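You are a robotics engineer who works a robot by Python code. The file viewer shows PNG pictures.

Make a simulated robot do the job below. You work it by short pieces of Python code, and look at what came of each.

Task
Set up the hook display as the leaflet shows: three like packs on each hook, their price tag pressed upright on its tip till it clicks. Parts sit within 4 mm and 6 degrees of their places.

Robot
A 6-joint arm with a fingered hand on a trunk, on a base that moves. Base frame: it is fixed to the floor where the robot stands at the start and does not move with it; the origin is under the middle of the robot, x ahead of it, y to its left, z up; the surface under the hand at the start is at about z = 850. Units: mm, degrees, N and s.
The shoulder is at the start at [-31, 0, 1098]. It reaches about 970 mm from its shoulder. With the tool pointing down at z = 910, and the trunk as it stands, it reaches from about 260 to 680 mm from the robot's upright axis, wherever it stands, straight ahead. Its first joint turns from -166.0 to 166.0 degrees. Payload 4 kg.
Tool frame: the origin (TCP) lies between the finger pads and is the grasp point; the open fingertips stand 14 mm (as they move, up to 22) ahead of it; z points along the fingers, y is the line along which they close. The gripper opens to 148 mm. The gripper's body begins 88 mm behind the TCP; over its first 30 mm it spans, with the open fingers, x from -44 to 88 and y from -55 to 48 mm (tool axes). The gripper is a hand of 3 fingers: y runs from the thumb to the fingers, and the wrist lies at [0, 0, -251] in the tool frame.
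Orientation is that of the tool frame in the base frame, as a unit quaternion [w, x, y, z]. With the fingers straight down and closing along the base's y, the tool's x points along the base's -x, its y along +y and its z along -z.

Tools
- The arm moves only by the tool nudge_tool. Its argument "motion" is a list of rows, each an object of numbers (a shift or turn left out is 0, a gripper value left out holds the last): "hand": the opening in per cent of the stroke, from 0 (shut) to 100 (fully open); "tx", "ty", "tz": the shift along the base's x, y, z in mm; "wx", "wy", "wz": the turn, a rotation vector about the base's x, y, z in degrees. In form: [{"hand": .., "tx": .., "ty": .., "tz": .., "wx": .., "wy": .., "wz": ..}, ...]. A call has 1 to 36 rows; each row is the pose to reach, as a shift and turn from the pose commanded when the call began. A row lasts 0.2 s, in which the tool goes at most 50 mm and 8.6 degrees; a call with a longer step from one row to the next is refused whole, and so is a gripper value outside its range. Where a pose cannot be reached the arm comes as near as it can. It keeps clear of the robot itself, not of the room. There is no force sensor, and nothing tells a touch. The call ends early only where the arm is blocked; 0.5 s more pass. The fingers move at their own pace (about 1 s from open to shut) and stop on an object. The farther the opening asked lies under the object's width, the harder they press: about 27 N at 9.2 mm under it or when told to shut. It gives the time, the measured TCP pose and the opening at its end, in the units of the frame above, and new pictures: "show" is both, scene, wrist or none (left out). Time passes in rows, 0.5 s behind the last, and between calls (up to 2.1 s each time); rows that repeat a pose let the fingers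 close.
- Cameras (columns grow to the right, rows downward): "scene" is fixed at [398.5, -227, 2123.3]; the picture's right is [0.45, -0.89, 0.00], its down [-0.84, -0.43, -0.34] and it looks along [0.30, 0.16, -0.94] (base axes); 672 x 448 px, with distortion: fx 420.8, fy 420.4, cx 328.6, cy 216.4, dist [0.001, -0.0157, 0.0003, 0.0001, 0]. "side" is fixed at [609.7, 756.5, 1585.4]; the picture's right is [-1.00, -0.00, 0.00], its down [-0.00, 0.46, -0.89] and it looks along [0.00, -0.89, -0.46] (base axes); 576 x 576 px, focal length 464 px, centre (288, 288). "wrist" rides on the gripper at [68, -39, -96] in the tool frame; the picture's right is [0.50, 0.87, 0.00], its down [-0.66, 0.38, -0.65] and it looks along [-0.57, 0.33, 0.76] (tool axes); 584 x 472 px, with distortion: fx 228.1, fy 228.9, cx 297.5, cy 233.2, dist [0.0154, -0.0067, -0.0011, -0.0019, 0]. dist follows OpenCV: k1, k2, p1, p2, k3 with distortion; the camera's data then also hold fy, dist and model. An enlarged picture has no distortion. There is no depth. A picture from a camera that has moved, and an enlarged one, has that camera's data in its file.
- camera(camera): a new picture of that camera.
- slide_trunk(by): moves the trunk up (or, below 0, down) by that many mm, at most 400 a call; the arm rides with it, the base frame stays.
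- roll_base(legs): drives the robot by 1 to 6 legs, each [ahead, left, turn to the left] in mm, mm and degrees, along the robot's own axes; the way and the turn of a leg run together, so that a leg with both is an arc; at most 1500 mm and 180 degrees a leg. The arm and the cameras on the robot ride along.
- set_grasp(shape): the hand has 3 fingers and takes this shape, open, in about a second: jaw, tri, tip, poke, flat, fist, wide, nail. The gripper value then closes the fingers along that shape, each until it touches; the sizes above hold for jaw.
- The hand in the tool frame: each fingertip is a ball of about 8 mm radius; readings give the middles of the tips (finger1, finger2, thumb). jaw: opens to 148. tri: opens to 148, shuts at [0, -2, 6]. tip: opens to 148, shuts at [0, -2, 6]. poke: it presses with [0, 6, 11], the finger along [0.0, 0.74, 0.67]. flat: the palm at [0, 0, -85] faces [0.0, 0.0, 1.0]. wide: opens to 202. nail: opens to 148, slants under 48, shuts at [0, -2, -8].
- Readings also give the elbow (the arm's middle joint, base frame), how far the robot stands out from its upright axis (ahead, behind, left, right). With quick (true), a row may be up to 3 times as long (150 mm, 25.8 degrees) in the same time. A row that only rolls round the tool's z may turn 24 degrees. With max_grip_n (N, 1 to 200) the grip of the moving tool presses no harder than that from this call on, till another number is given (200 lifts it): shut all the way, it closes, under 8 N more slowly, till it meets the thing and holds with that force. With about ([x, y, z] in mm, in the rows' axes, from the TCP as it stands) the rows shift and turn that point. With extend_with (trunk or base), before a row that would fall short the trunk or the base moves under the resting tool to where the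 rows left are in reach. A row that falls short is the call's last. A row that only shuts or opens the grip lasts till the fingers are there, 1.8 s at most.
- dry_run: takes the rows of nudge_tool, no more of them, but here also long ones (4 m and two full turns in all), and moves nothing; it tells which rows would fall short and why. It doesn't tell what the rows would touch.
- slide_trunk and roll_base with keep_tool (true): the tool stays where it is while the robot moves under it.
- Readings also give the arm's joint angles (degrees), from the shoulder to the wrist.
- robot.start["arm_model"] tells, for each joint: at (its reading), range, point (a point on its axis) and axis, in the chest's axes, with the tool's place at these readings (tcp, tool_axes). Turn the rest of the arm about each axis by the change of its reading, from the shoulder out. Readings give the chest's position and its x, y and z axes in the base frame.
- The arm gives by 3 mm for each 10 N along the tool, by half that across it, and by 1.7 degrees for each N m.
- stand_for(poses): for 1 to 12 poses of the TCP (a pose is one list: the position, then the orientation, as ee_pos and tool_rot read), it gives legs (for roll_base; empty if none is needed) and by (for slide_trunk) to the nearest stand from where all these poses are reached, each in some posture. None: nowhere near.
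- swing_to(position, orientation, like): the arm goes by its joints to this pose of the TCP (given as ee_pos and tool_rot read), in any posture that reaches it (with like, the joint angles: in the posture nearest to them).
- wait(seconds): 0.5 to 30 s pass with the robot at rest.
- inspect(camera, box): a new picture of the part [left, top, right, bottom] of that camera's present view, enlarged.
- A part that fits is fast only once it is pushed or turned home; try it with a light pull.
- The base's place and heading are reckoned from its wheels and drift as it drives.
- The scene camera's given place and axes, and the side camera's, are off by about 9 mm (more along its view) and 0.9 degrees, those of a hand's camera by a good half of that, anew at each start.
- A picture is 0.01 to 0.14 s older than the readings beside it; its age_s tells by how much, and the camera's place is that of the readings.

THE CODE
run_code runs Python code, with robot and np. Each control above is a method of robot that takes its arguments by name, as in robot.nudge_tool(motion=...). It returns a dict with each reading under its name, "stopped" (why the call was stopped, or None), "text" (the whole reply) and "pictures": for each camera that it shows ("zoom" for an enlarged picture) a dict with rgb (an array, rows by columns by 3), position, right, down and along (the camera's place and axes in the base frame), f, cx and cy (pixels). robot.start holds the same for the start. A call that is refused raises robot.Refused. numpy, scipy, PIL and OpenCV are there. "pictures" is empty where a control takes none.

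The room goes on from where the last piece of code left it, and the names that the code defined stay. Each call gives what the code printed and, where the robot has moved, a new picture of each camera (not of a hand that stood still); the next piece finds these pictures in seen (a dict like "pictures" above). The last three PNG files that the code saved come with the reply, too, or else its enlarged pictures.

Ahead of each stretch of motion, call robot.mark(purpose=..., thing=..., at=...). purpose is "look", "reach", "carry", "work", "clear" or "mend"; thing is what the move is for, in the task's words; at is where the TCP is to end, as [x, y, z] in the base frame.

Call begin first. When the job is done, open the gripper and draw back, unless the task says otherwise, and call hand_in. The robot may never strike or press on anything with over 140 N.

Request:
begin()

```text
The code runs in /workdir/runs/start0.
clock: 0.0
ee_pos: [216.8, -340.5, 1266.7]
tool_rot: [0.001, 0.0, 1.0, 0.0]
finger_gap: 147.8
shape: jaw
fingertips: [[71.4, 40.2, 6.1], [-71.4, 40.7, 6.6], [1.0, -81.9, 6.3]]
joint angles: [62.2, 1.2, 0.0, 82.1, 7.9, 92.5, -151.6]
elbow: [50.7, -43.9, 1463.8]
trunk travel left (down, up): [-250.0, 67.0]
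robot x, y, heading: [-1.6, -2.0, 0.0]
stands out: [299.0, 293.0, 341.0, 431.0]
chest position: [-60.2, 0.8, 1104.3]
chest axes: [[0.988, 0.0, -0.1542], [0.0, 1.0, 0.0], [0.1542, 0.0, 0.988]]
at 0 s; pictures: scene, wrist, side
```

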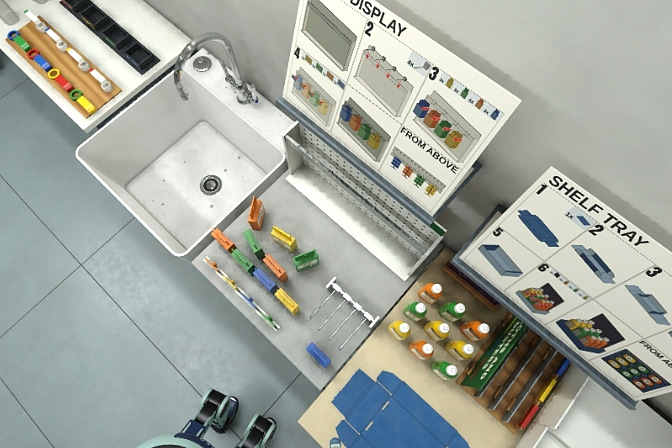

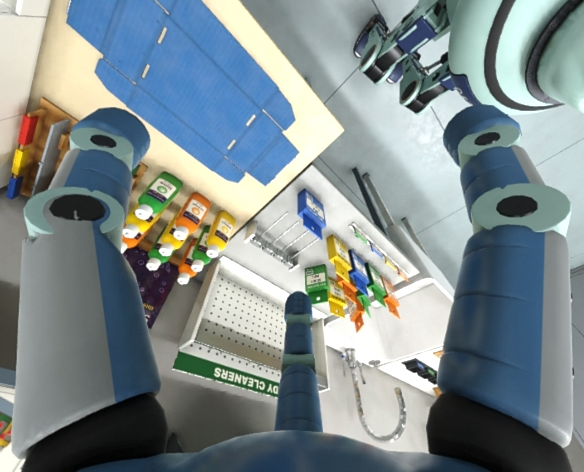

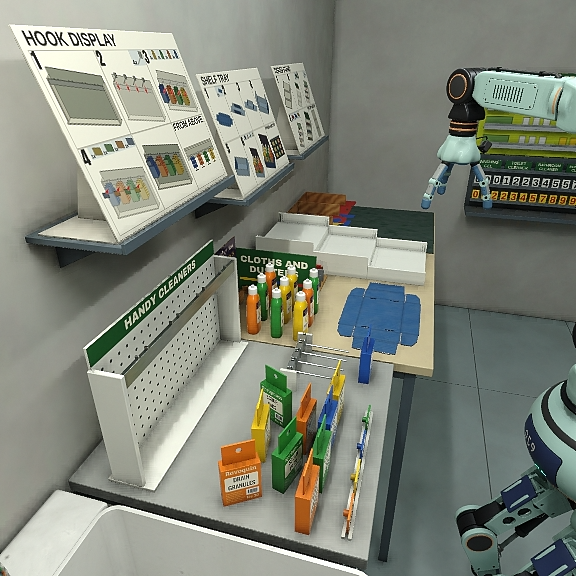

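```python
import json
print({k:v for k,v in robot.start.items() if k not in('pictures',)})
from PIL import Image
def save(p,name,scale=1):
    im=Image.fromarray(p['rgb'])
    if scale!=1: im=im.resize((int(im.width*scale),int(im.height*scale)),Image.LANCZOS)
    im.save(name)
r=robot.inspect(camera='scene',box=[270,0,530,225]); print(r['pictures']['zoom']['rgb'].shape); save(r['pictures']['zoom'],'a.png')
r=robot.inspect(camera='side',box=[0,15,240,255]); save(r['pictures']['zoom'],'b.png')
r=robot.inspect(camera='scene',box=[190,180,400,380]); save(r['pictures']['zoom'],'c.png')
print({k:v for k,v in r['pictures']['zoom'].items() if k!='rgb'})
```

```text
{'stopped': None, 'text': 'clock: 0.0\nee_pos: [216.8, -340.5, 1266.7]\ntool_rot: [0.001, 0.0, 1.0, 0.0]\nfinger_gap: 147.8\nshape: jaw\nfingertips: [[71.4, 40.2, 6.1], [-71.4, 40.7, 6.6], [1.0, -81.9, 6.3]]\njoint angles: [62.2, 1.2, 0.0, 82.1, 7.9, 92.5, -151.6]\nelbow: [50.7, -43.9, 1463.8]\ntrunk travel left (down, up): [-250.0, 67.0]\nrobot x, y, heading: [-1.6, -2.0, 0.0]\nstands out: [299.0, 293.0, 341.0, 431.0]\nchest position: [-60.2, 0.8, 1104.3]\nchest axes: [[0.988, 0.0, -0.1542], [0.0, 1.0, 0.0], [0.1542, 0.0, 0.988]]', 'clock': 0.0, 'ee_pos': [216.8, -340.5, 1266.7], 'tool_rot': [0.001, 0.0, 1.0, 0.0], 'finger_gap': 147.8, 'shape': 'jaw', 'fingertips': [[71.4, 40.2, 6.1], [-71.4, 40.7, 6.6], [1.0, -81.9, 6.3]], 'joint angles': [62.2, 1.2, 0.0, 82.1, 7.9, 92.5, -151.6], 'elbow': [50.7, -43.9, 1463.8], 'trunk travel left (down, up)': [-250.0, 67.0], 'robot x, y, heading': [-1.6, -2.0, 0.0], 'stands out': [299.0, 293.0, 341.0, 431.0], 'chest position': [-60.2, 0.8, 1104.3], 'chest axes': [[0.988, 0.0, -0.1542], [0.0, 1.0, 0.0], [0.1542, 0.0, 0.988]], 'arm_model': {'at': [62.17, 1.23, 0.0, 82.08, 7.89, 92.46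, -151.57], 'range': [[-164.0, 164.0], [-84.0, 118.0], [0.0, 0.0], [2.0, 147.0], [-164.0, 164.0], [-115.0, 115.0], [-172.0, 172.0]], 'point': [[30.0, 0.0, -167.5], [30.0, 0.0, 0.0], [31.1, -2.1, 112.3], [51.5, -40.8, 373.5], [100.7, -134.0, 424.1], [209.7, -340.4, 451.5], [220.5, -340.4, 382.3]], 'axis': [[0.0, 0.0, -1.0], [0.8843, 0.4668, 0.0], [0.0, 0.0, 0.0], [0.8843, 0.4668, 0.0], [0.4637, -0.8783, 0.1164], [0.8685, 0.4765, 0.1364], [0.1552, -0.0001, -0.9879]], 'slides': [False, False, False, False, False, False, False], 'tcp': [248.6, -340.4, 203.8], 'tool_axes': [[-0.9879, -0.0005, -0.1552], [-0.0005, 1.0, -0.0001], [0.1552, -0.0001, -0.9879]]}}
(448, 672, 3)
{'position': array([ 398.5, -227. , 2123.3]), 'right': array([ 0.4537, -0.8912,  0.    ]), 'down': array([-0.8374, -0.4264, -0.342 ]), 'along': array([ 0.3047,  0.1551, -0.9397]), 'f': 941.3, 'cx': 411.2, 'cy': 81.5, 'age_s': 0.023}
at 0 s; pictures: a.png, b.png, c.png
```

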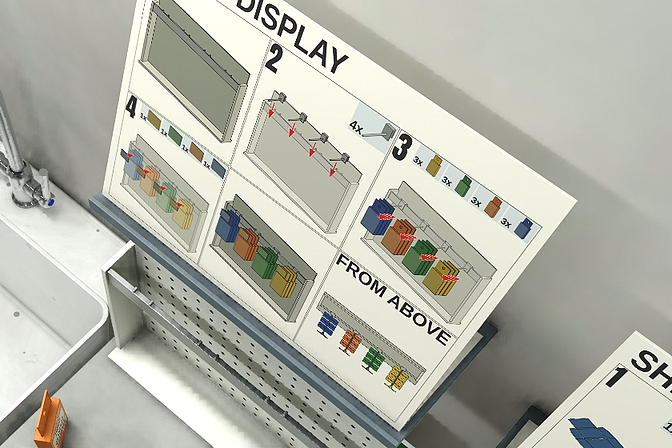

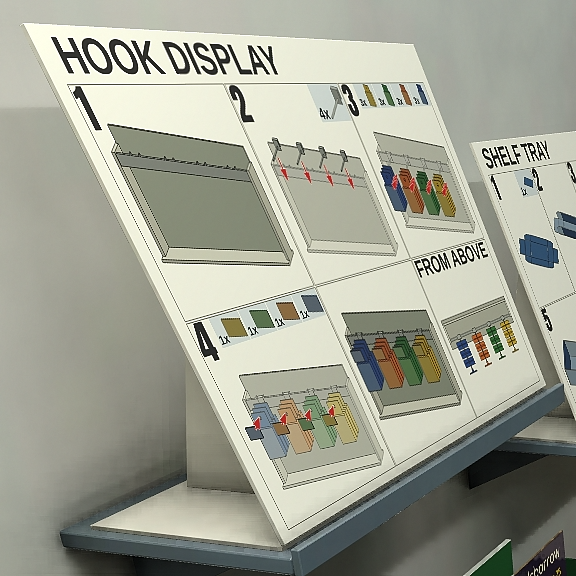

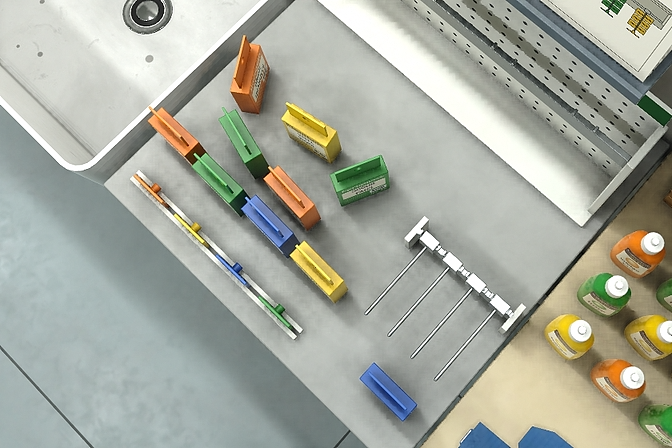

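```python
def zoom(cam,box,name):
    r=robot.inspect(camera=cam,box=box); p=r['pictures']['zoom']; save(p,name); return p
zoom('scene',[350,35,435,120],'a.png')
zoom('scene',[410,65,505,160],'b.png')
zoom('scene',[380,120,465,205],'c.png')
```

```text
at 0 s; pictures: a.png, b.png, c.png
```

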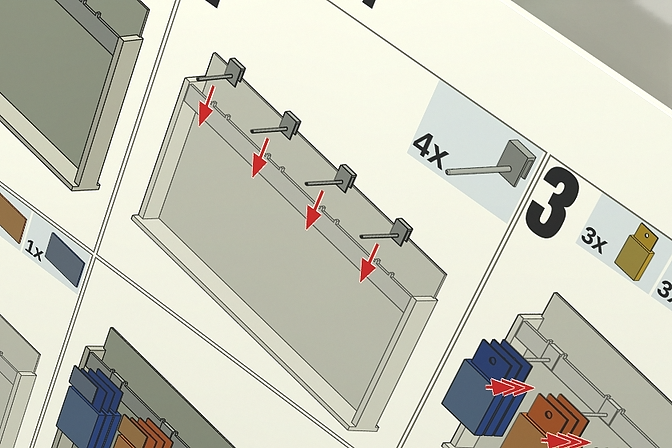

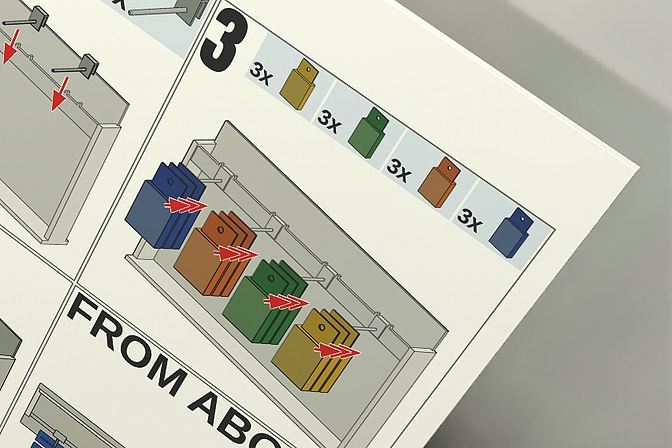

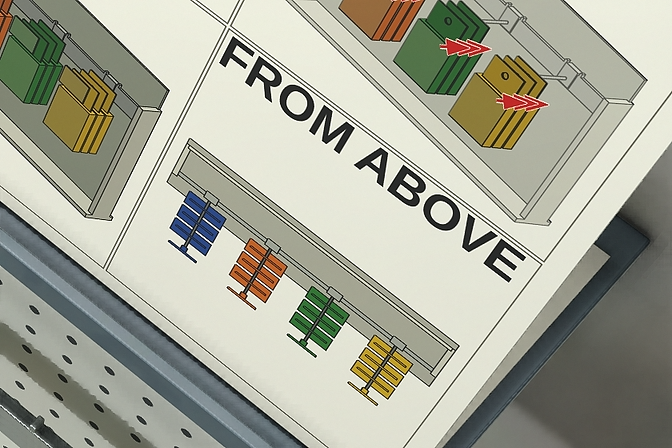

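```python
zoom('scene',[280,40,360,130],'a.png')
zoom('scene',[325,85,405,170],'b.png')
zoom('scene',[290,0,370,80],'c.png')
```

```text
at 0 s; pictures: a.png, b.png, c.png
```

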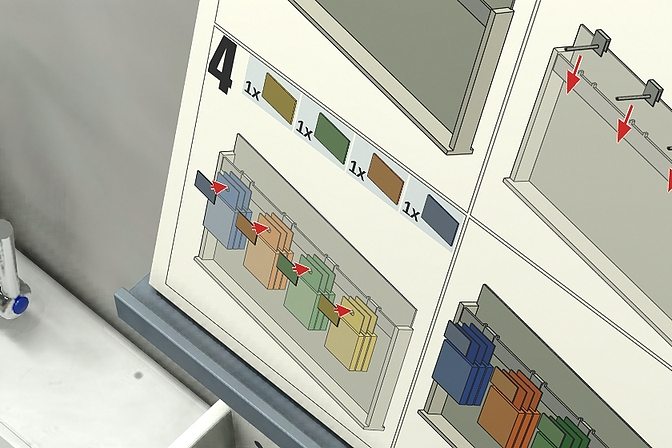

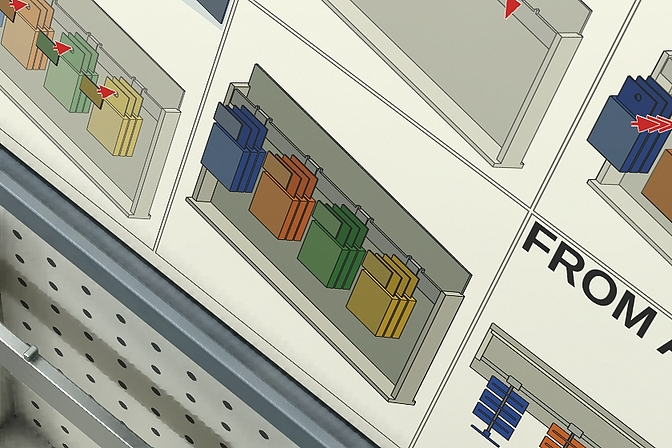

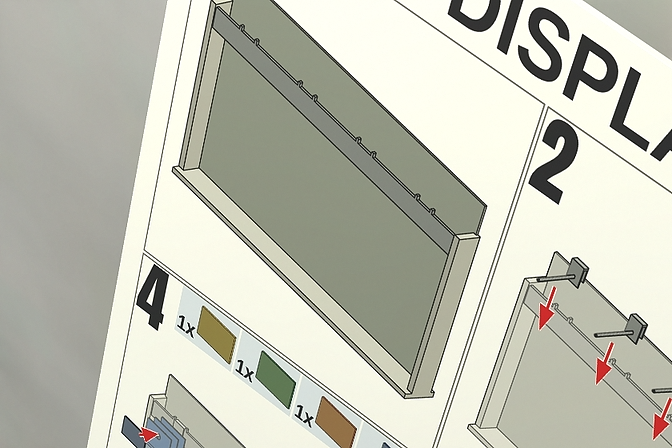

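```python
zoom('side',[200,330,400,560],'a.png')
zoom('side',[70,230,270,500],'b.png')
zoom('side',[270,320,390,420],'c.png')
```

```text
at 0 s; pictures: a.png, b.png, c.png
```

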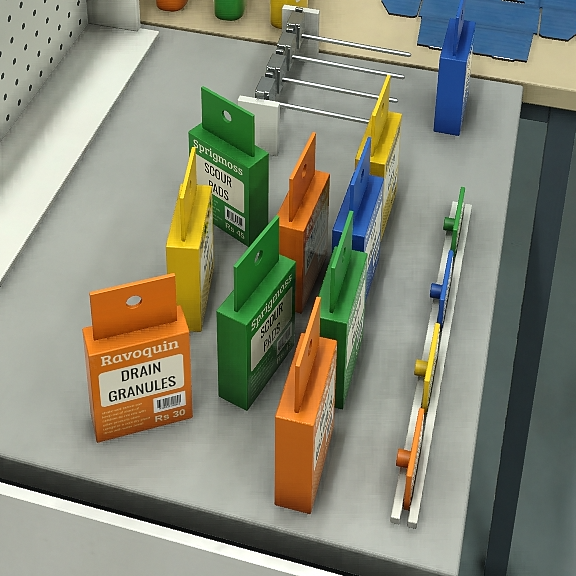

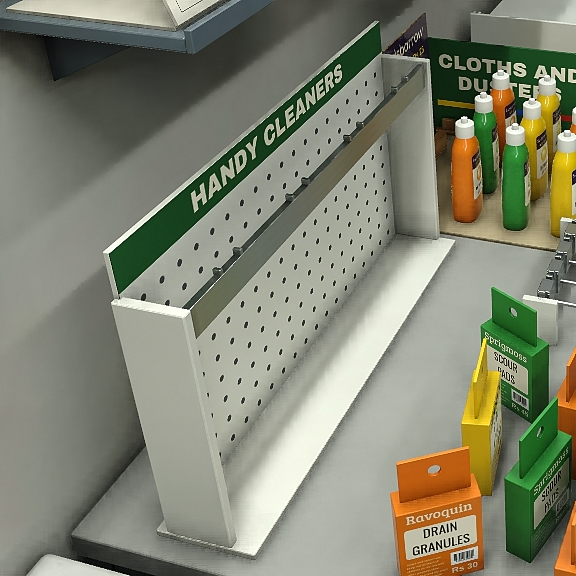

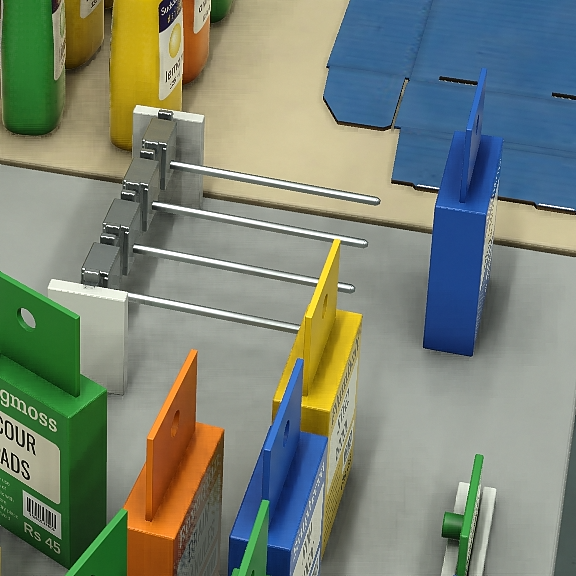

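```python
zoom('scene',[0,0,300,260],'a.png')
zoom('scene',[380,200,672,448],'b.png')
zoom('wrist',[230,170,420,350],'c.png')
```

```text
at 0 s; pictures: a.png, b.png, c.png
```

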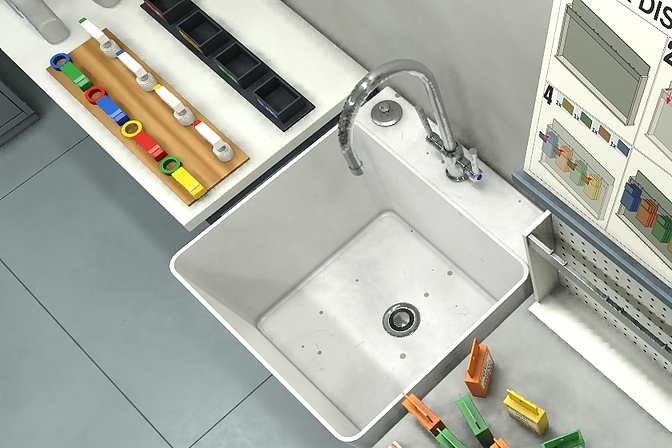

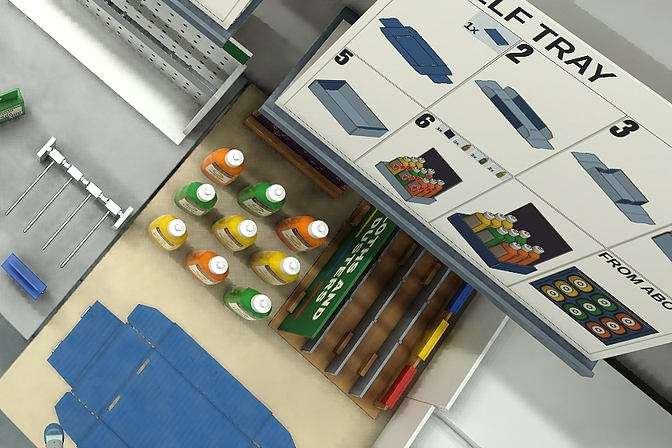

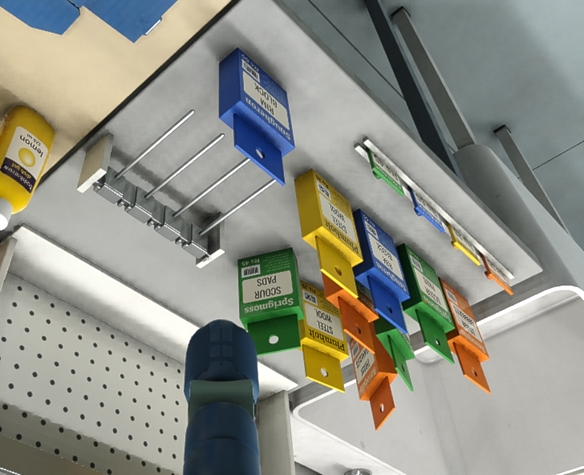

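```python
zoom('side',[200,170,450,400],'a.png')
zoom('side',[400,50,576,260],'b.png')
zoom('scene',[260,110,460,290],'c.png')
```

```text
at 0 s; pictures: a.png, b.png, c.png
```

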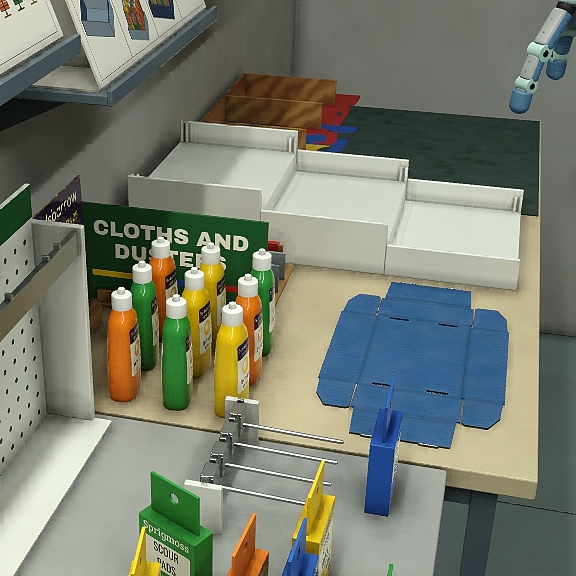

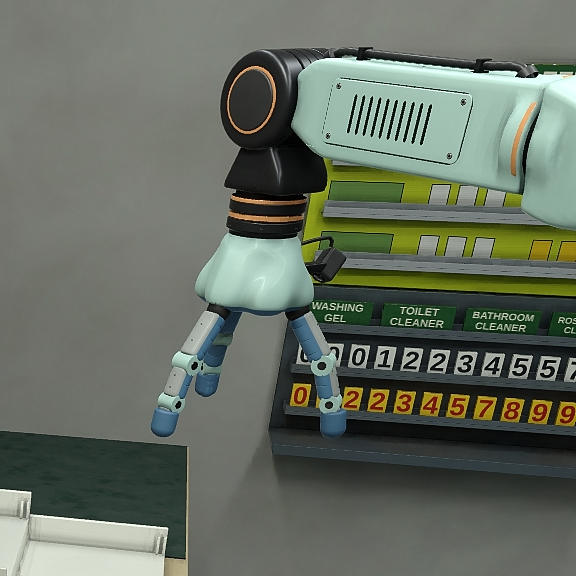

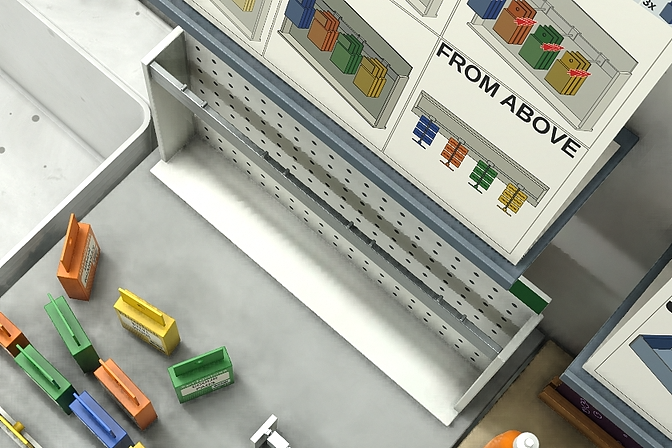

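```python
import cv2
from scipy.spatial.transform import Rotation as Rot
np.set_printoptions(precision=2,suppress=True,linewidth=150)
def ray(p,u,v):
    R=np.array([p['right'],p['down'],p['along']],float)
    if 'dist' in p and p['dist'] is not None:
        K=np.array([[p['f'],0,p['cx']],[0,p.get('fy',p['f']),p['cy']],[0,0,1]],float)
        x,y=cv2.undistortPoints(np.array([[[u,v]]],float),K,np.array(p['dist'],float))[0,0]
    else: x,y=(u-p['cx'])/p['f'],(v-p['cy'])/p['f']
    d=R.T@np.array([x,y,1.]); return np.array(p['position'],float),d/np.linalg.norm(d)
def atz(p,u,v,z):
    o,d=ray(p,u,v); return o+d*(z-o[2])/d[2]
def proj(p,X):
    X=np.atleast_2d(np.array(X,float))
    R=np.array([p['right'],p['down'],p['along']],float)
    c=(X-np.array(p['position']))@R.T
    if 'dist' in p and p['dist'] is not None:
        K=np.array([[p['f'],0,p['cx']],[0,p.get('fy',p['f']),p['cy']],[0,0,1]],float)
        return cv2.projectPoints(c,np.zeros(3),np.zeros(3),K,np.array(p['dist'],float))[0][:,0]
    return np.c_[p['cx']+p['f']*c[:,0]/c[:,2],p['cy']+p['f']*c[:,1]/c[:,2]]
def tri(obs):
    A=np.zeros((3,3));b=np.zeros(3);L=[]
    for p,u,v in obs:
        o,d=ray(p,u,v);M=np.eye(3)-np.outer(d,d);A+=M;b+=M@o;L.append((o,d))
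    X=np.linalg.solve(A,b)
    return X,[np.linalg.norm(np.cross(X-o,d)) for o,d in L]
S0=robot.start['pictures']
for k,p in S0.items(): print(k,{a:b for a,b in p.items() if a!='rgb'})
zoom('wrist',[330,0,584,220],'a.png')
zoom('wrist',[150,230,450,472],'b.png')
zoom('side',[330,380,576,576],'c.png')
for n,(u,v) in dict(fl=(190,262),fr=(320,390),br=(447,247),disp_fl=(287,178),disp_fr=(406,281)).items(): print(n,atz(S0['scene'],u,v,850))
```

```text
scene {'position': array([ 398.5, -227. , 2123.3]), 'right': array([ 0.45, -0.89,  0.  ]), 'down': array([-0.84, -0.43, -0.34]), 'along': array([ 0.3 ,  0.16, -0.94]), 'f': 420.8, 'cx': 328.6, 'cy': 216.4, 'fy': 420.4, 'dist': array([ 0.  , -0.02,  0.  ,  0.  ,  0.  ]), 'model': 'radial', 'age_s': 0.023}
wrist {'position': array([ 148.6, -381.9, 1361.6]), 'right': array([-0.5 ,  0.87, -0.  ]), 'down': array([0.65, 0.38, 0.65]), 'along': array([ 0.57,  0.33, -0.76]), 'f': 228.1, 'cx': 297.5, 'cy': 233.2, 'fy': 228.9, 'dist': array([ 0.02, -0.01, -0.  , -0.  ,  0.  ]), 'model': 'radial', 'age_s': 0.046}
side {'position': array([ 609.7,  756.5, 1585.4]), 'right': array([-1., -0.,  0.]), 'down': array([-0.  ,  0.46, -0.89]), 'along': array([ 0.  , -0.89, -0.46]), 'f': 464.4, 'cx': 288.0, 'cy': 288.0, 'age_s': 0.04}
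fl [482.49 297.6  850.  ]
fr [ 339.19 -230.22  850.  ]
br [ 888.79 -394.19  850.  ]
disp_fl [869.92 168.48 850.  ]
disp_fr [ 731.5  -322.35  850.  ]
at 0 s; pictures: a.png, b.png, c.png
```

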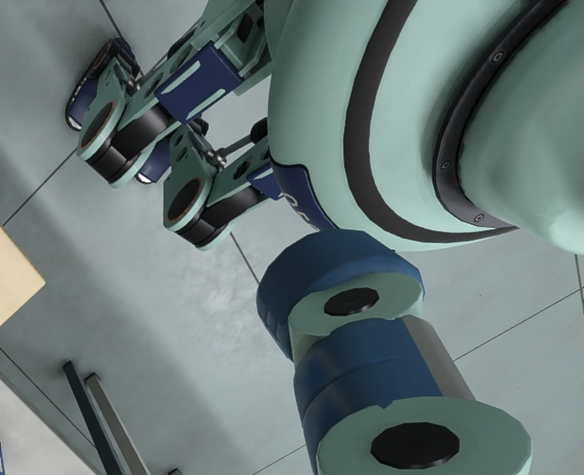

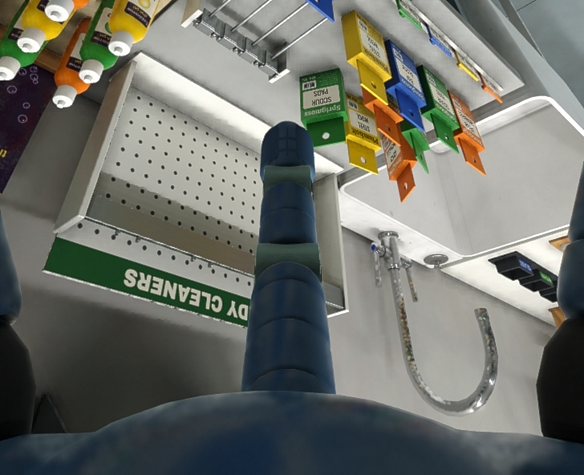

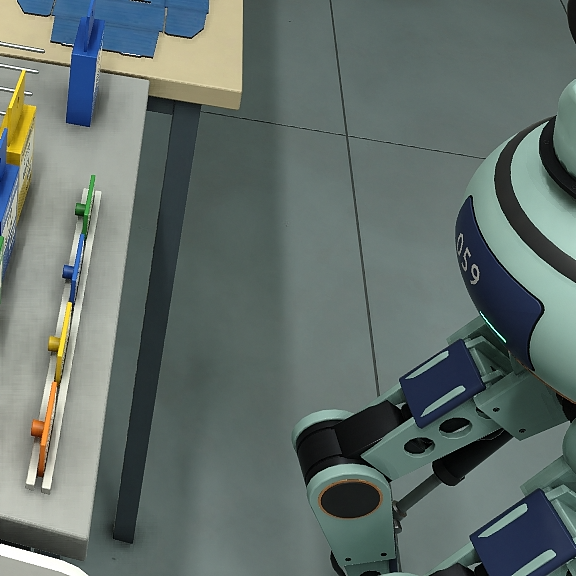

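```python
zoom('side',[270,170,370,270],'a.png')
zoom('scene',[0,0,170,130],'b.png')
zoom('wrist',[0,0,260,260],'c.png')
```

```text
at 0 s; pictures: a.png, b.png, c.png
```

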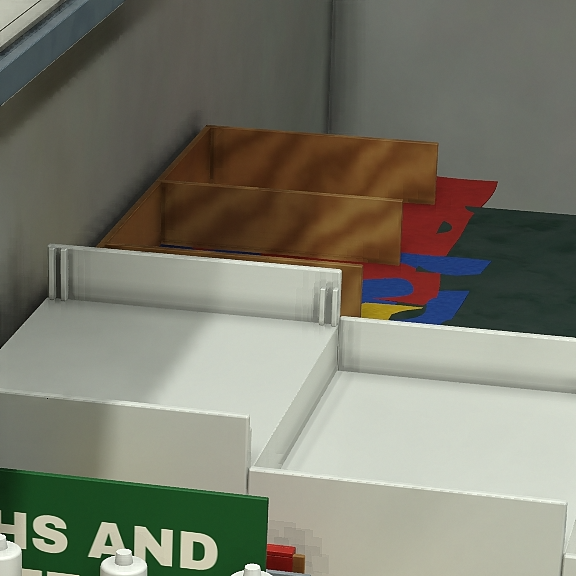

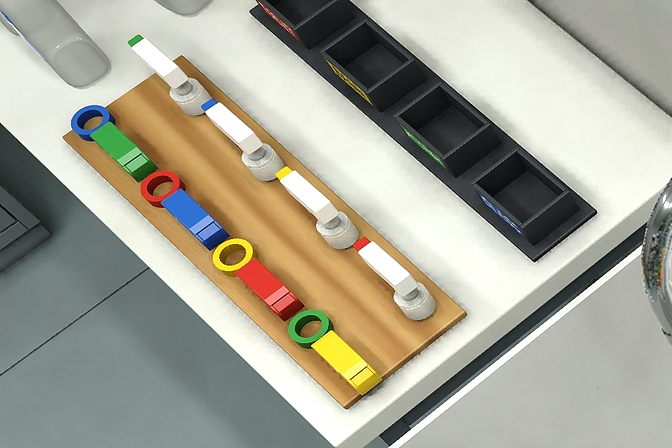

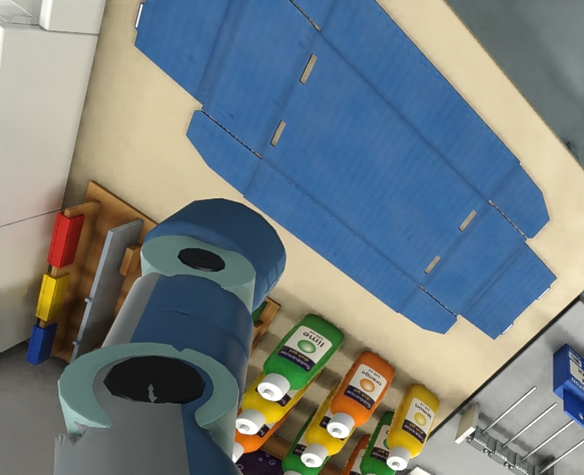

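```python
zoom('scene',[200,190,320,290],'a.png')
zoom('scene',[235,245,345,375],'b.png')
zoom('side',[0,400,200,576],'c.png')
```

```text
at 0 s; pictures: a.png, b.png, c.png
```

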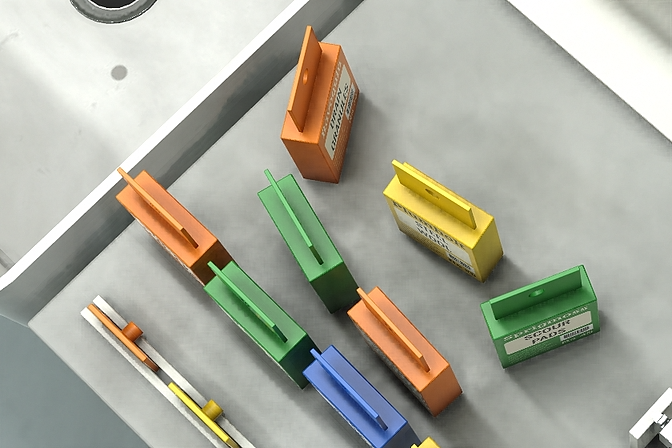

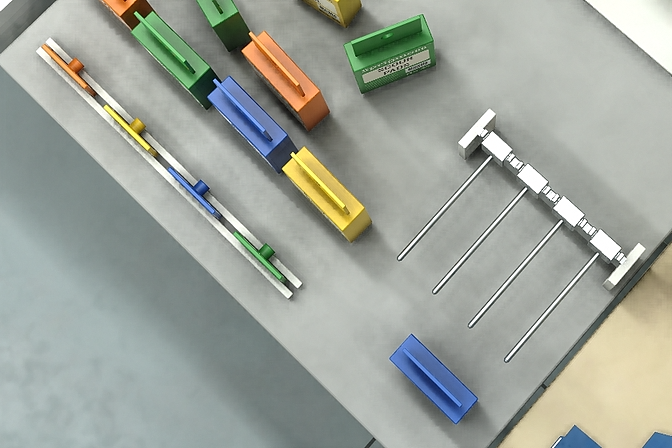

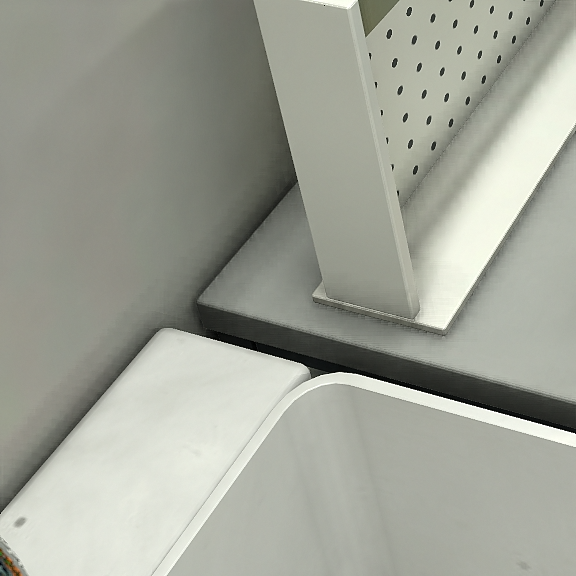

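```python
zoom('side',[275,325,345,395],'a.png')
zoom('scene',[300,270,390,345],'b.png')
zoom('wrist',[240,205,320,275],'c.png')
```

```text
at 0 s; pictures: a.png, b.png, c.png
```

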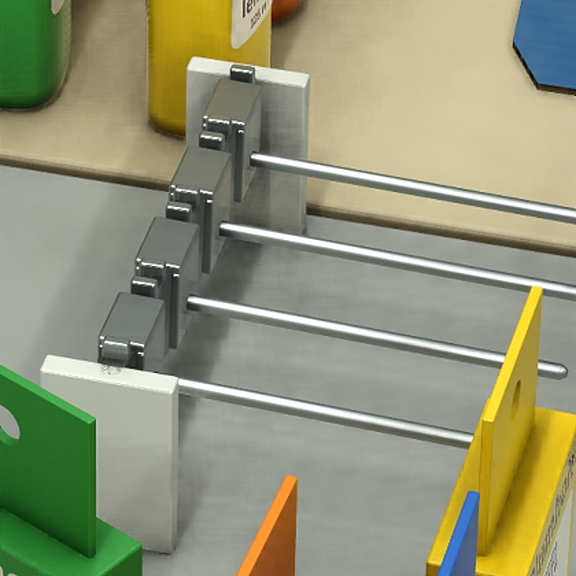

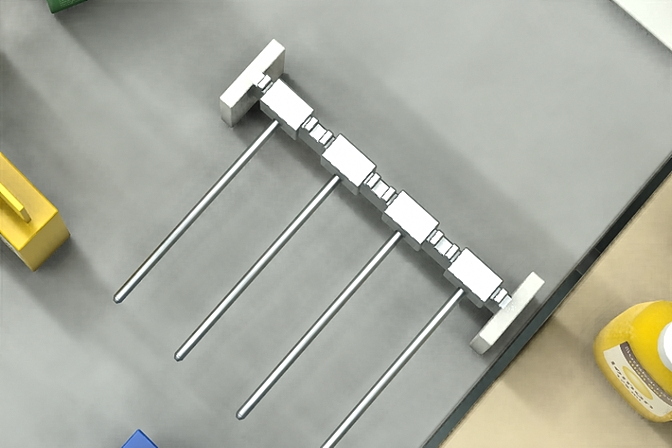

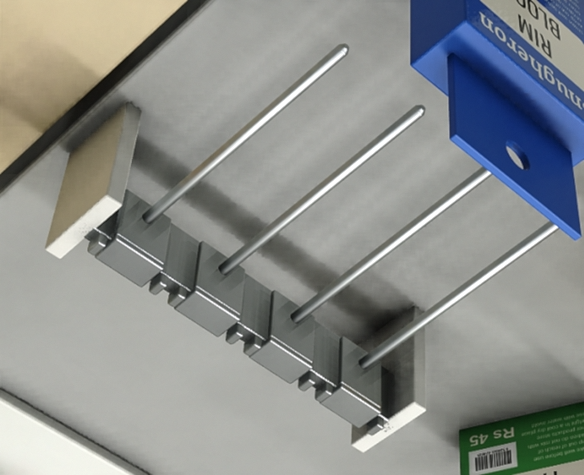

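```python
zoom('side',[315,465,395,545],'a.png')
zoom('side',[110,300,200,390],'b.png')
zoom('side',[170,245,250,325],'c.png')
```

```text
at 0 s; pictures: a.png, b.png, c.png
```

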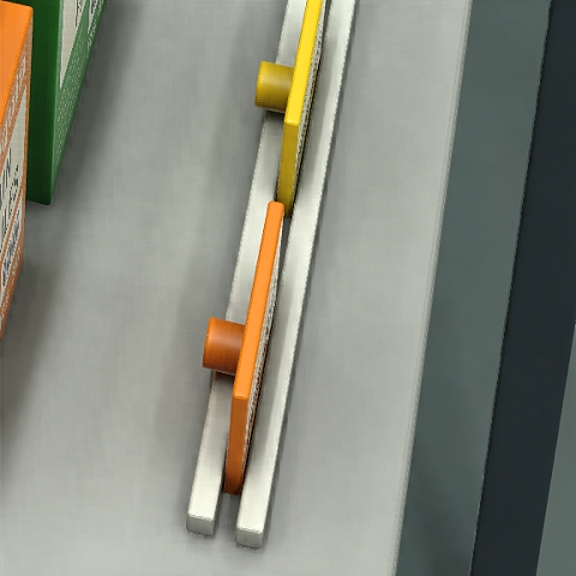

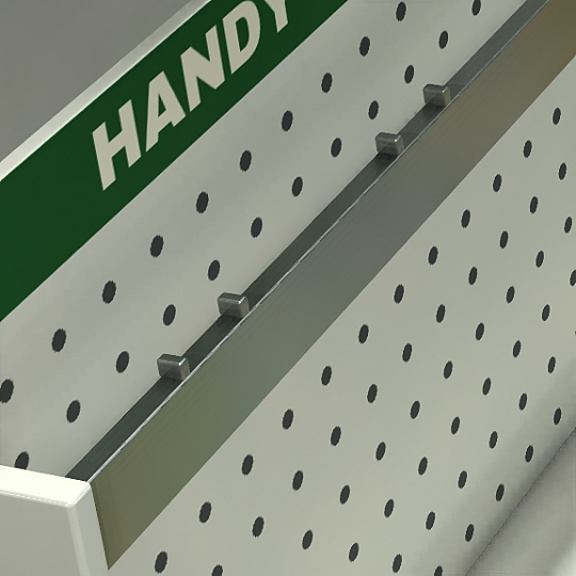

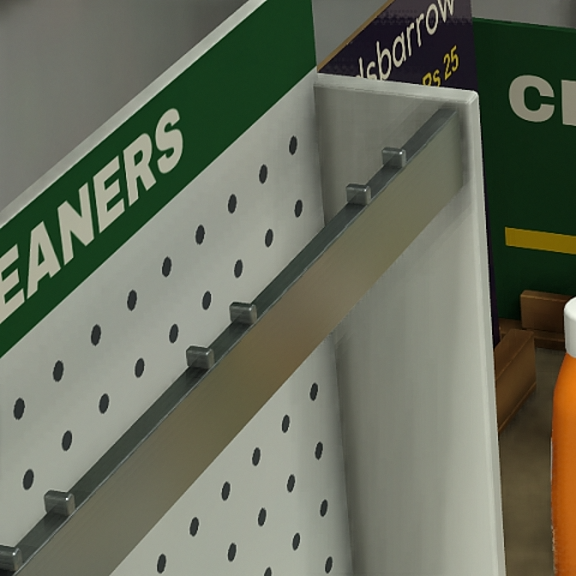

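```python
P={}
def Z(key,cam,box,name=None):
    r=robot.inspect(camera=cam,box=box); p=r['pictures']['zoom']; p=dict(p); p['cam']=cam; P[key]=p
    if name: save(p,name)
    return p
Z('sd_hook','side',[275,325,345,395]);Z('sc_hook','scene',[300,270,390,345]);Z('w_hook','wrist',[240,205,320,275])
Z('sd_tag','side',[315,465,395,545]);Z('sd_railL','side',[110,300,200,390]);Z('sd_railR','side',[170,245,250,325])
Z('sd_packs','side',[200,330,400,560]);Z('sd_disp','side',[70,230,270,500]);Z('sd_hook2','side',[270,320,390,420])
Z('sc_packs','scene',[200,190,320,290]);Z('sc_tags','scene',[235,245,345,375]);Z('w_packs','wrist',[230,170,420,350])
Z('sc_disp','scene',[260,110,460,290]);Z('sd_hand','side',[400,50,576,260]);Z('sd_dbase','side',[0,400,200,576])
for k,p in P.items(): print(k,p['f'],p['cx'],p['cy'],p['along'],p['rgb'].shape)
Z('sc_railL','scene',[275,115,365,195],'a.png')
Z('sc_railR','scene',[345,170,450,290],'b.png')
Z('sd_tips','side',[410,160,500,225],'c.png')
```

```text
sd_hook 3821.7 107.0 -304.5 [ 0.   -0.89 -0.46] (576, 576, 3)
sc_hook 2512.3 238.1 -320.4 [ 0.3   0.16 -0.94] (448, 672, 3)
w_hook 1554.7 410.6 191.1 [ 0.57  0.33 -0.76] (475, 584, 3)
sd_tag 3344.0 -194.4 -1274.4 [ 0.   -0.89 -0.46] (576, 576, 3)
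sd_railL 2972.4 1139.2 -76.8 [ 0.   -0.89 -0.46] (576, 576, 3)
sd_railR 3344.0 849.6 309.6 [ 0.   -0.89 -0.46] (576, 576, 3)
sd_packs 1163.1 257.9 -105.2 [ 0.   -0.89 -0.46] (576, 576, 3)
sd_disp 990.8 539.7 123.7 [ 0.   -0.89 -0.46] (576, 576, 3)
sd_hook2 2229.3 86.4 -105.6 [ 0.   -0.89 -0.46] (576, 576, 3)
sc_packs 1882.6 642.8 118.2 [ 0.3   0.16 -0.94] (448, 672, 3)
sc_tags 1448.8 468.9 -98.7 [ 0.3   0.16 -0.94] (448, 672, 3)
w_packs 604.9 218.8 166.7 [ 0.57  0.33 -0.76] (475, 584, 3)
sc_disp 1046.0 257.8 264.7 [ 0.3   0.16 -0.94] (448, 672, 3)
sd_hand 1273.9 -213.9 652.8 [ 0.   -0.89 -0.46] (576, 576, 3)
sd_dbase 1337.6 829.4 -253.4 [ 0.   -0.89 -0.46] (576, 576, 3)
at 0 s; pictures: a.png, b.png, c.png
```

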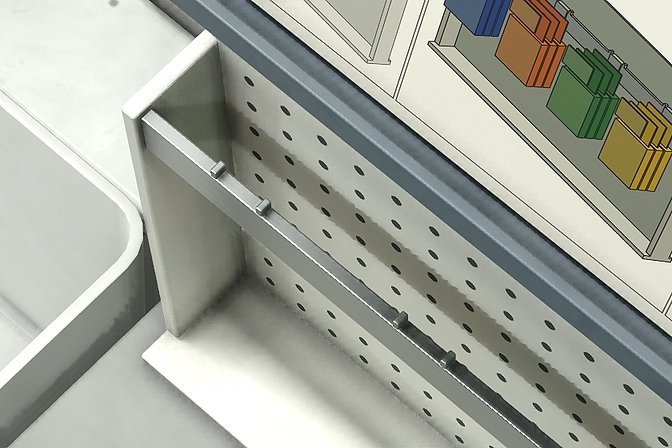

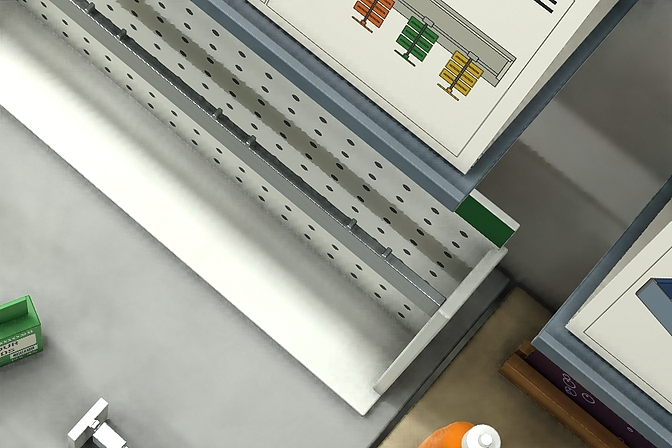

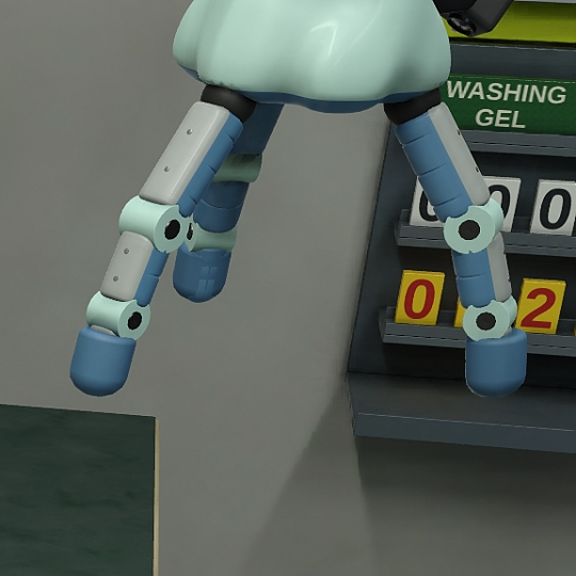

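```python
from scipy.optimize import least_squares
OBS={
'tip1':[('sc_hook',118,299),('sc_tags',400,258)],
'tip2':[('sc_hook',178,357),('sc_tags',435,291),('sd_hook2',350,288),('sd_hook',562,372)],
'tip3':[('sc_hook',241,415),('sc_tags',471,325),('sd_hook2',364,243),('w_hook',419,110)],
'tip4':[('sc_tags',507,359),('sd_hook2',377,201),('w_hook',344,49)],
'root1':[('sc_hook',277,123),('w_hook',363,363)],
'root2':[('sc_hook',337,178),('w_hook',295,317),('sd_hook',189,302)],
'root3':[('sc_hook',399,234),('w_hook',223,268),('sd_hook',222,229)],
'root4':[('sc_hook',461,291),('w_hook',148,218),('sd_hook',253,159)],
'p1':[('sc_railL',218,166),('sd_railL',173,361)],
'p2':[('sc_railL',263,204),('sd_railL',233,299)],
'p3':[('sc_railL',401,318),('sd_railL',389,139),('sd_railR',8,552)],
'p4':[('sc_railL',449,357),('sd_railL',436,91),('sd_railR',59,497),('sc_railR',123,33)],
'p5':[('sc_railR',219,112),('sd_railR',200,352)],
'p6':[('sc_railR',252,140),('sd_railR',243,308)],
'p7':[('sc_railR',353,222),('sd_railR',359,189)],
'p8':[('sc_railR',388,251),('sd_railR',394,153)],
'bFL':[('sc_railL',142,355),('sd_dbase',445,328)],
'bFR':[('sc_railR',363,414),('sd_disp',455,238)],
'blueHole':[('w_hook',517,156),('sd_hook2',474,124)],
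'blueTabL':[('w_hook',580,237),('sd_hook2',468,131),('sc_tags',404,349)],
'blueTabR':[('w_hook',451,137),('sd_hook2',484,69),('sc_tags',460,405)],
'postL_ft':[('sc_hook',220,99),('w_hook',426,409),('sd_hook',176,389)],
'postR_ft':[('sc_hook',481,345),('w_hook',106,196),('sd_hook',309,72)],
'postR_bt':[('sc_hook',545,281),('w_hook',46,249),('sd_hook',190,57)],
'tabFL':[('sc_packs',28,322),('w_packs',542,267)],
'or_hole':[('sd_packs',134,301),('sc_packs',304,76),('w_packs',382,407)],
'gr_hole':[('sd_packs',227,116),('sc_packs',538,293),('w_packs',273,339)],
}
for k,o in OBS.items():
    if len(set(P[a]['cam'] for a,_,_ in o))>1:
        X,e=tri([(P[a],u,v) for a,u,v in o]); print(k,X,np.array(e))
```

```text
tip2 [ 480.33 -153.64  889.58] [0.48 0.5  0.51 0.53]
tip3 [ 469.41 -193.27  886.84] [1.19 1.33 1.54 2.26]
tip4 [ 458.46 -232.23  886.31] [2.24 1.28 1.93]
root1 [ 600.87 -145.59  889.07] [0.11 0.11]
root2 [ 589.56 -184.77  890.55] [1.16 0.98 0.57]
root3 [ 579.02 -223.68  889.92] [1.52 1.27 0.6 ]
root4 [ 568.33 -262.1   890.12] [1.69 1.52 0.56]
p1 [ 872.44  105.29 1115.77] [1.07 1.07]
p2 [ 864.25   76.12 1115.59] [0.89 0.89]
p3 [ 840.48  -10.51 1114.15] [1.13 0.33 0.85]
p4 [ 833.15  -40.07 1113.78] [0.81 0.85 0.84 0.93]
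p5 [ 809.52 -126.59 1113.34] [0.91 0.91]
p6 [ 801.3  -155.75 1113.04] [0.72 0.72]
p7 [ 777.71 -241.75 1113.01] [1.21 1.21]
p8 [ 769.77 -270.98 1112.62] [1.13 1.13]
bFL [859.93 168.96 861.91] [1.53 1.53]
bFR [ 726.02 -318.2   861.19] [1.04 1.04]
blueHole [ 417.24 -188.27  964.82] [1.96 1.96]
blueTabL [ 426.17 -158.24  980.17] [1.99 1.85 0.53]
blueTabR [ 410.17 -215.73  980.05] [1.78 1.46 2.04]
postL_ft [ 594.46 -117.49  909.7 ] [0.94 0.95 0.66]
postR_ft [ 548.96 -283.15  908.93] [4.4  3.84 1.01]
postR_bt [ 588.21 -295.05  907.68] [1.63 1.52 0.5 ]
tabFL [481.3  301.78 838.7 ] [4.65 4.65]
or_hole [696.6  176.76 970.09] [1.14 1.92 2.84]
gr_hole [638.7  -29.4  967.69] [0.9  1.19 1.34]
at 0 s; pictures: none, as the robot has not moved
```

```python
def q2R(q): return Rot.from_quat([q[1],q[2],q[3],q[0]]).as_matrix()
def R2q(R):
    x,y,z,w=Rot.from_matrix(R).as_quat(); return [w,x,y,z]
COR={'scene':np.zeros(6),'side':np.zeros(6),'wrist':np.zeros(6)}
def orth(p):
    R=np.array([p['right'],p['down'],p['along']],float); U,_,Vt=np.linalg.svd(R); return U@Vt
def cor(p,C=None):
    c=(C or COR)[p['cam']]; R=orth(p)
    q=dict(p); q['position']=np.array(p['position'],float)+R.T@c[:3]
    R2=Rot.from_rotvec(np.radians(c[3:])).as_matrix()@R
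    q['right'],q['down'],q['along']=R2; return q
for k in ['tabFL','postR_ft']: OBS.pop(k,None)
tcp0=np.array(robot.start['ee_pos']);R0=q2R(robot.start['tool_rot'])
ft=[tcp0+R0@np.array(t) for t in robot.start['fingertips']]
KNOWN=[('sd_tips',496,373,ft[0],4),('sd_tips',100,373,ft[1],4),('sd_tips',200,282,ft[2],4)]
print(proj(P['sd_tips'],ft))
LEVEL=[['p%d'%i for i in range(1,9)],['root%d'%i for i in range(1,5)],['tip%d'%i for i in range(1,5)],['bFL','bFR'],['blueHole','or_hole','gr_hole'],['blueTabL','blueTabR'],['postL_ft','postR_bt']]
def BA():
    names=[k for k,o in OBS.items()]
    X0=[]
    for k in names:
        o=OBS[k]
        X0.append(tri([(cor(P[a]),u,v) for a,u,v in o])[0] if len(set(tuple(np.round(P[a]['position'])) for a,_,_ in o))>1 else atz(cor(P[o[0][0]]),o[0][1],o[0][2],889))
    cams=list(COR)
    def res(x):
        C={c:x[6*i:6*i+6] for i,c in enumerate(cams)}; X=dict(zip(names,x[18:].reshape(-1,3)))
        Q={}
        def g(a):
            if a not in Q: Q[a]=cor(P[a],C)
            return Q[a]
        r=[]
        for c in cams:
            s=(1 if c!='wrist' else .55); r+=list(C[c][:3]/(np.array([5,5,9])*s))+list(C[c][3:]/(.55*s))
        for k in names:
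            for a,u,v in OBS[k]: r+=list((proj(g(a),X[k])[0]-[u+.5,v+.5])/1.2)
        for a,u,v,Xk,s in KNOWN: r+=list((proj(g(a),Xk)[0]-[u,v])/s)
        for L in LEVEL:
            z=np.array([X[k][2] for k in L if k in X]); r+=list((z-z.mean())/.3)
        return np.array(r)
    x0=np.r_[np.concatenate([COR[c] for c in cams]),np.ravel(X0)]
    s=least_squares(res,x0,loss='soft_l1')
    for i,c in enumerate(cams): COR[c]=s.x[6*i:6*i+6]
    cov=np.linalg.inv(s.jac.T@s.jac); sd=np.sqrt(np.diag(cov))
    print('rms',np.sqrt(np.mean(s.fun**2)))
    for i,c in enumerate(cams): print(c,COR[c],sd[6*i:6*i+6])
    return dict(zip(names,s.x[18:].reshape(-1,3))),dict(zip(names,sd[18:].reshape(-1,3)))
X,SD=BA()
for k in X: print(k,X[k],SD[k])
pins=np.array([X['p%d'%i] for i in range(1,9)]); d=pins[0]-pins[-1]; print(np.degrees(np.arctan2(d[0],d[1])),np.linalg.norm(np.diff(pins,axis=0),axis=1))
```

```text
[[504.03 360.76]
 [112.9  361.19]
 [213.36 269.74]]
rms 0.4430698126505164
scene [ 1.66  0.46 -1.74  0.23 -0.14 -0.01] [4.46 3.74 5.03 0.19 0.27 0.23]
side [ 5.62 -1.15 -1.63 -0.23  0.13 -0.19] [5.3  2.7  6.4  0.12 0.24 0.24]
wrist [-0.23  0.18  7.56 -0.1   0.37 -0.17] [2.21 2.32 3.08 0.2  0.28 0.22]
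tip1 [ 487.5  -122.61  890.19] [2.59 3.42 2.97]
tip2 [ 476.66 -160.63  890.17] [2.43 3.4  2.96]
tip3 [ 466.4  -199.52  890.19] [2.37 3.38 2.96]
tip4 [ 455.54 -237.6   890.2 ] [2.32 3.41 2.96]
root1 [ 596.94 -152.83  893.21] [2.89 3.67 3.05]
root2 [ 586.58 -191.07  893.16] [2.78 3.68 3.03]
root3 [ 575.84 -229.54  893.1 ] [2.69 3.71 3.04]
root4 [ 565.13 -267.64  893.29] [2.62 3.77 3.04]
p1 [ 870.39   98.26 1115.96] [4.24 4.32 2.4 ]
p2 [ 862.17   69.02 1115.99] [4.15 4.25 2.41]
p3 [ 838.13  -17.33 1115.84] [3.87 4.05 2.4 ]
p4 [ 830.42  -46.74 1115.77] [3.78 4.   2.41]
p5 [ 806.49 -133.29 1115.83] [3.54 3.94 2.41]
p6 [ 798.3  -162.37 1115.82] [3.47 3.92 2.41]
p7 [ 774.24 -248.58 1115.91] [3.28 3.95 2.41]
p8 [ 766.27 -277.57 1115.88] [3.22 3.97 2.41]
bFL [858.26 161.82 860.08] [4.78 4.73 3.72]
bFR [ 723.62 -326.32  860.16] [3.5  4.49 3.74]
blueHole [ 414.83 -192.95  968.04] [2.05 3.07 2.55]
blueTabL [ 423.28 -164.3   983.2 ] [2.12 3.05 2.36]
blueTabR [ 407.64 -221.73  983.34] [2.02 3.09 2.36]
postL_ft [ 591.56 -124.39  911.4 ] [2.83 3.6  2.93]
postR_bt [ 584.77 -300.22  911.28] [2.66 3.87 2.95]
or_hole [695.15 168.65 968.01] [3.83 4.2  2.6 ]
gr_hole [635.8  -37.11 968.  ] [3.19 3.7  2.59]
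15.484362209607704 [30.37 89.64 30.4  89.79 30.21 89.5  30.07]
at 0 s; pictures: none, as the robot has not moved
```

```python
ang=np.radians(-15.5)
NA=np.array([np.cos(ang),np.sin(ang),0]);UB=np.array([-np.sin(ang),np.cos(ang),0]);UZ=np.array([0,0,1.])
RT=np.c_[NA,UB,UZ]   # table->base
def T(X): return np.asarray(X,float)@RT
def B(x): return np.asarray(x,float)@RT.T
for k in X: print(k,T(X[k]))
Z('sd_shelf','side',[10,150,250,290],'a.png')
Z('sc_shelfL','scene',[265,70,335,140],'b.png')
Z('sc_plan','scene',[385,135,455,205],'c.png')
```

```text
tip1 [502.54  12.13 890.19]
tip2 [502.26 -27.41 890.17]
tip3 [502.76 -67.63 890.19]
tip4 [ 502.47 -107.22  890.2 ]
root1 [616.07  12.26 893.21]
root2 [616.31 -27.36 893.16]
root3 [616.24 -67.3  893.1 ]
root4 [ 616.1  -106.88  893.29]
p1 [ 812.47  327.29 1115.96]
p2 [ 812.37  296.92 1115.99]
p3 [ 812.28  207.28 1115.84]
p4 [ 812.71  176.88 1115.77]
p5 [ 812.78   87.09 1115.83]
p6 [ 812.66   56.87 1115.82]
p7 [ 812.51  -32.63 1115.91]
p8 [ 812.58  -62.7  1115.88]
bFL [783.8  385.29 860.08]
bFR [ 784.51 -121.07  860.16]
blueHole [451.31 -75.08 968.04]
blueTabL [451.79 -45.21 983.2 ]
blueTabR [ 452.06 -104.73  983.34]
postL_ft [603.28  38.22 911.4 ]
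postR_bt [ 643.73 -133.03  911.28]
or_hole [624.8  348.29 968.01]
gr_hole [622.6  134.15 968.  ]
at 0 s; pictures: a.png, b.png, c.png
```

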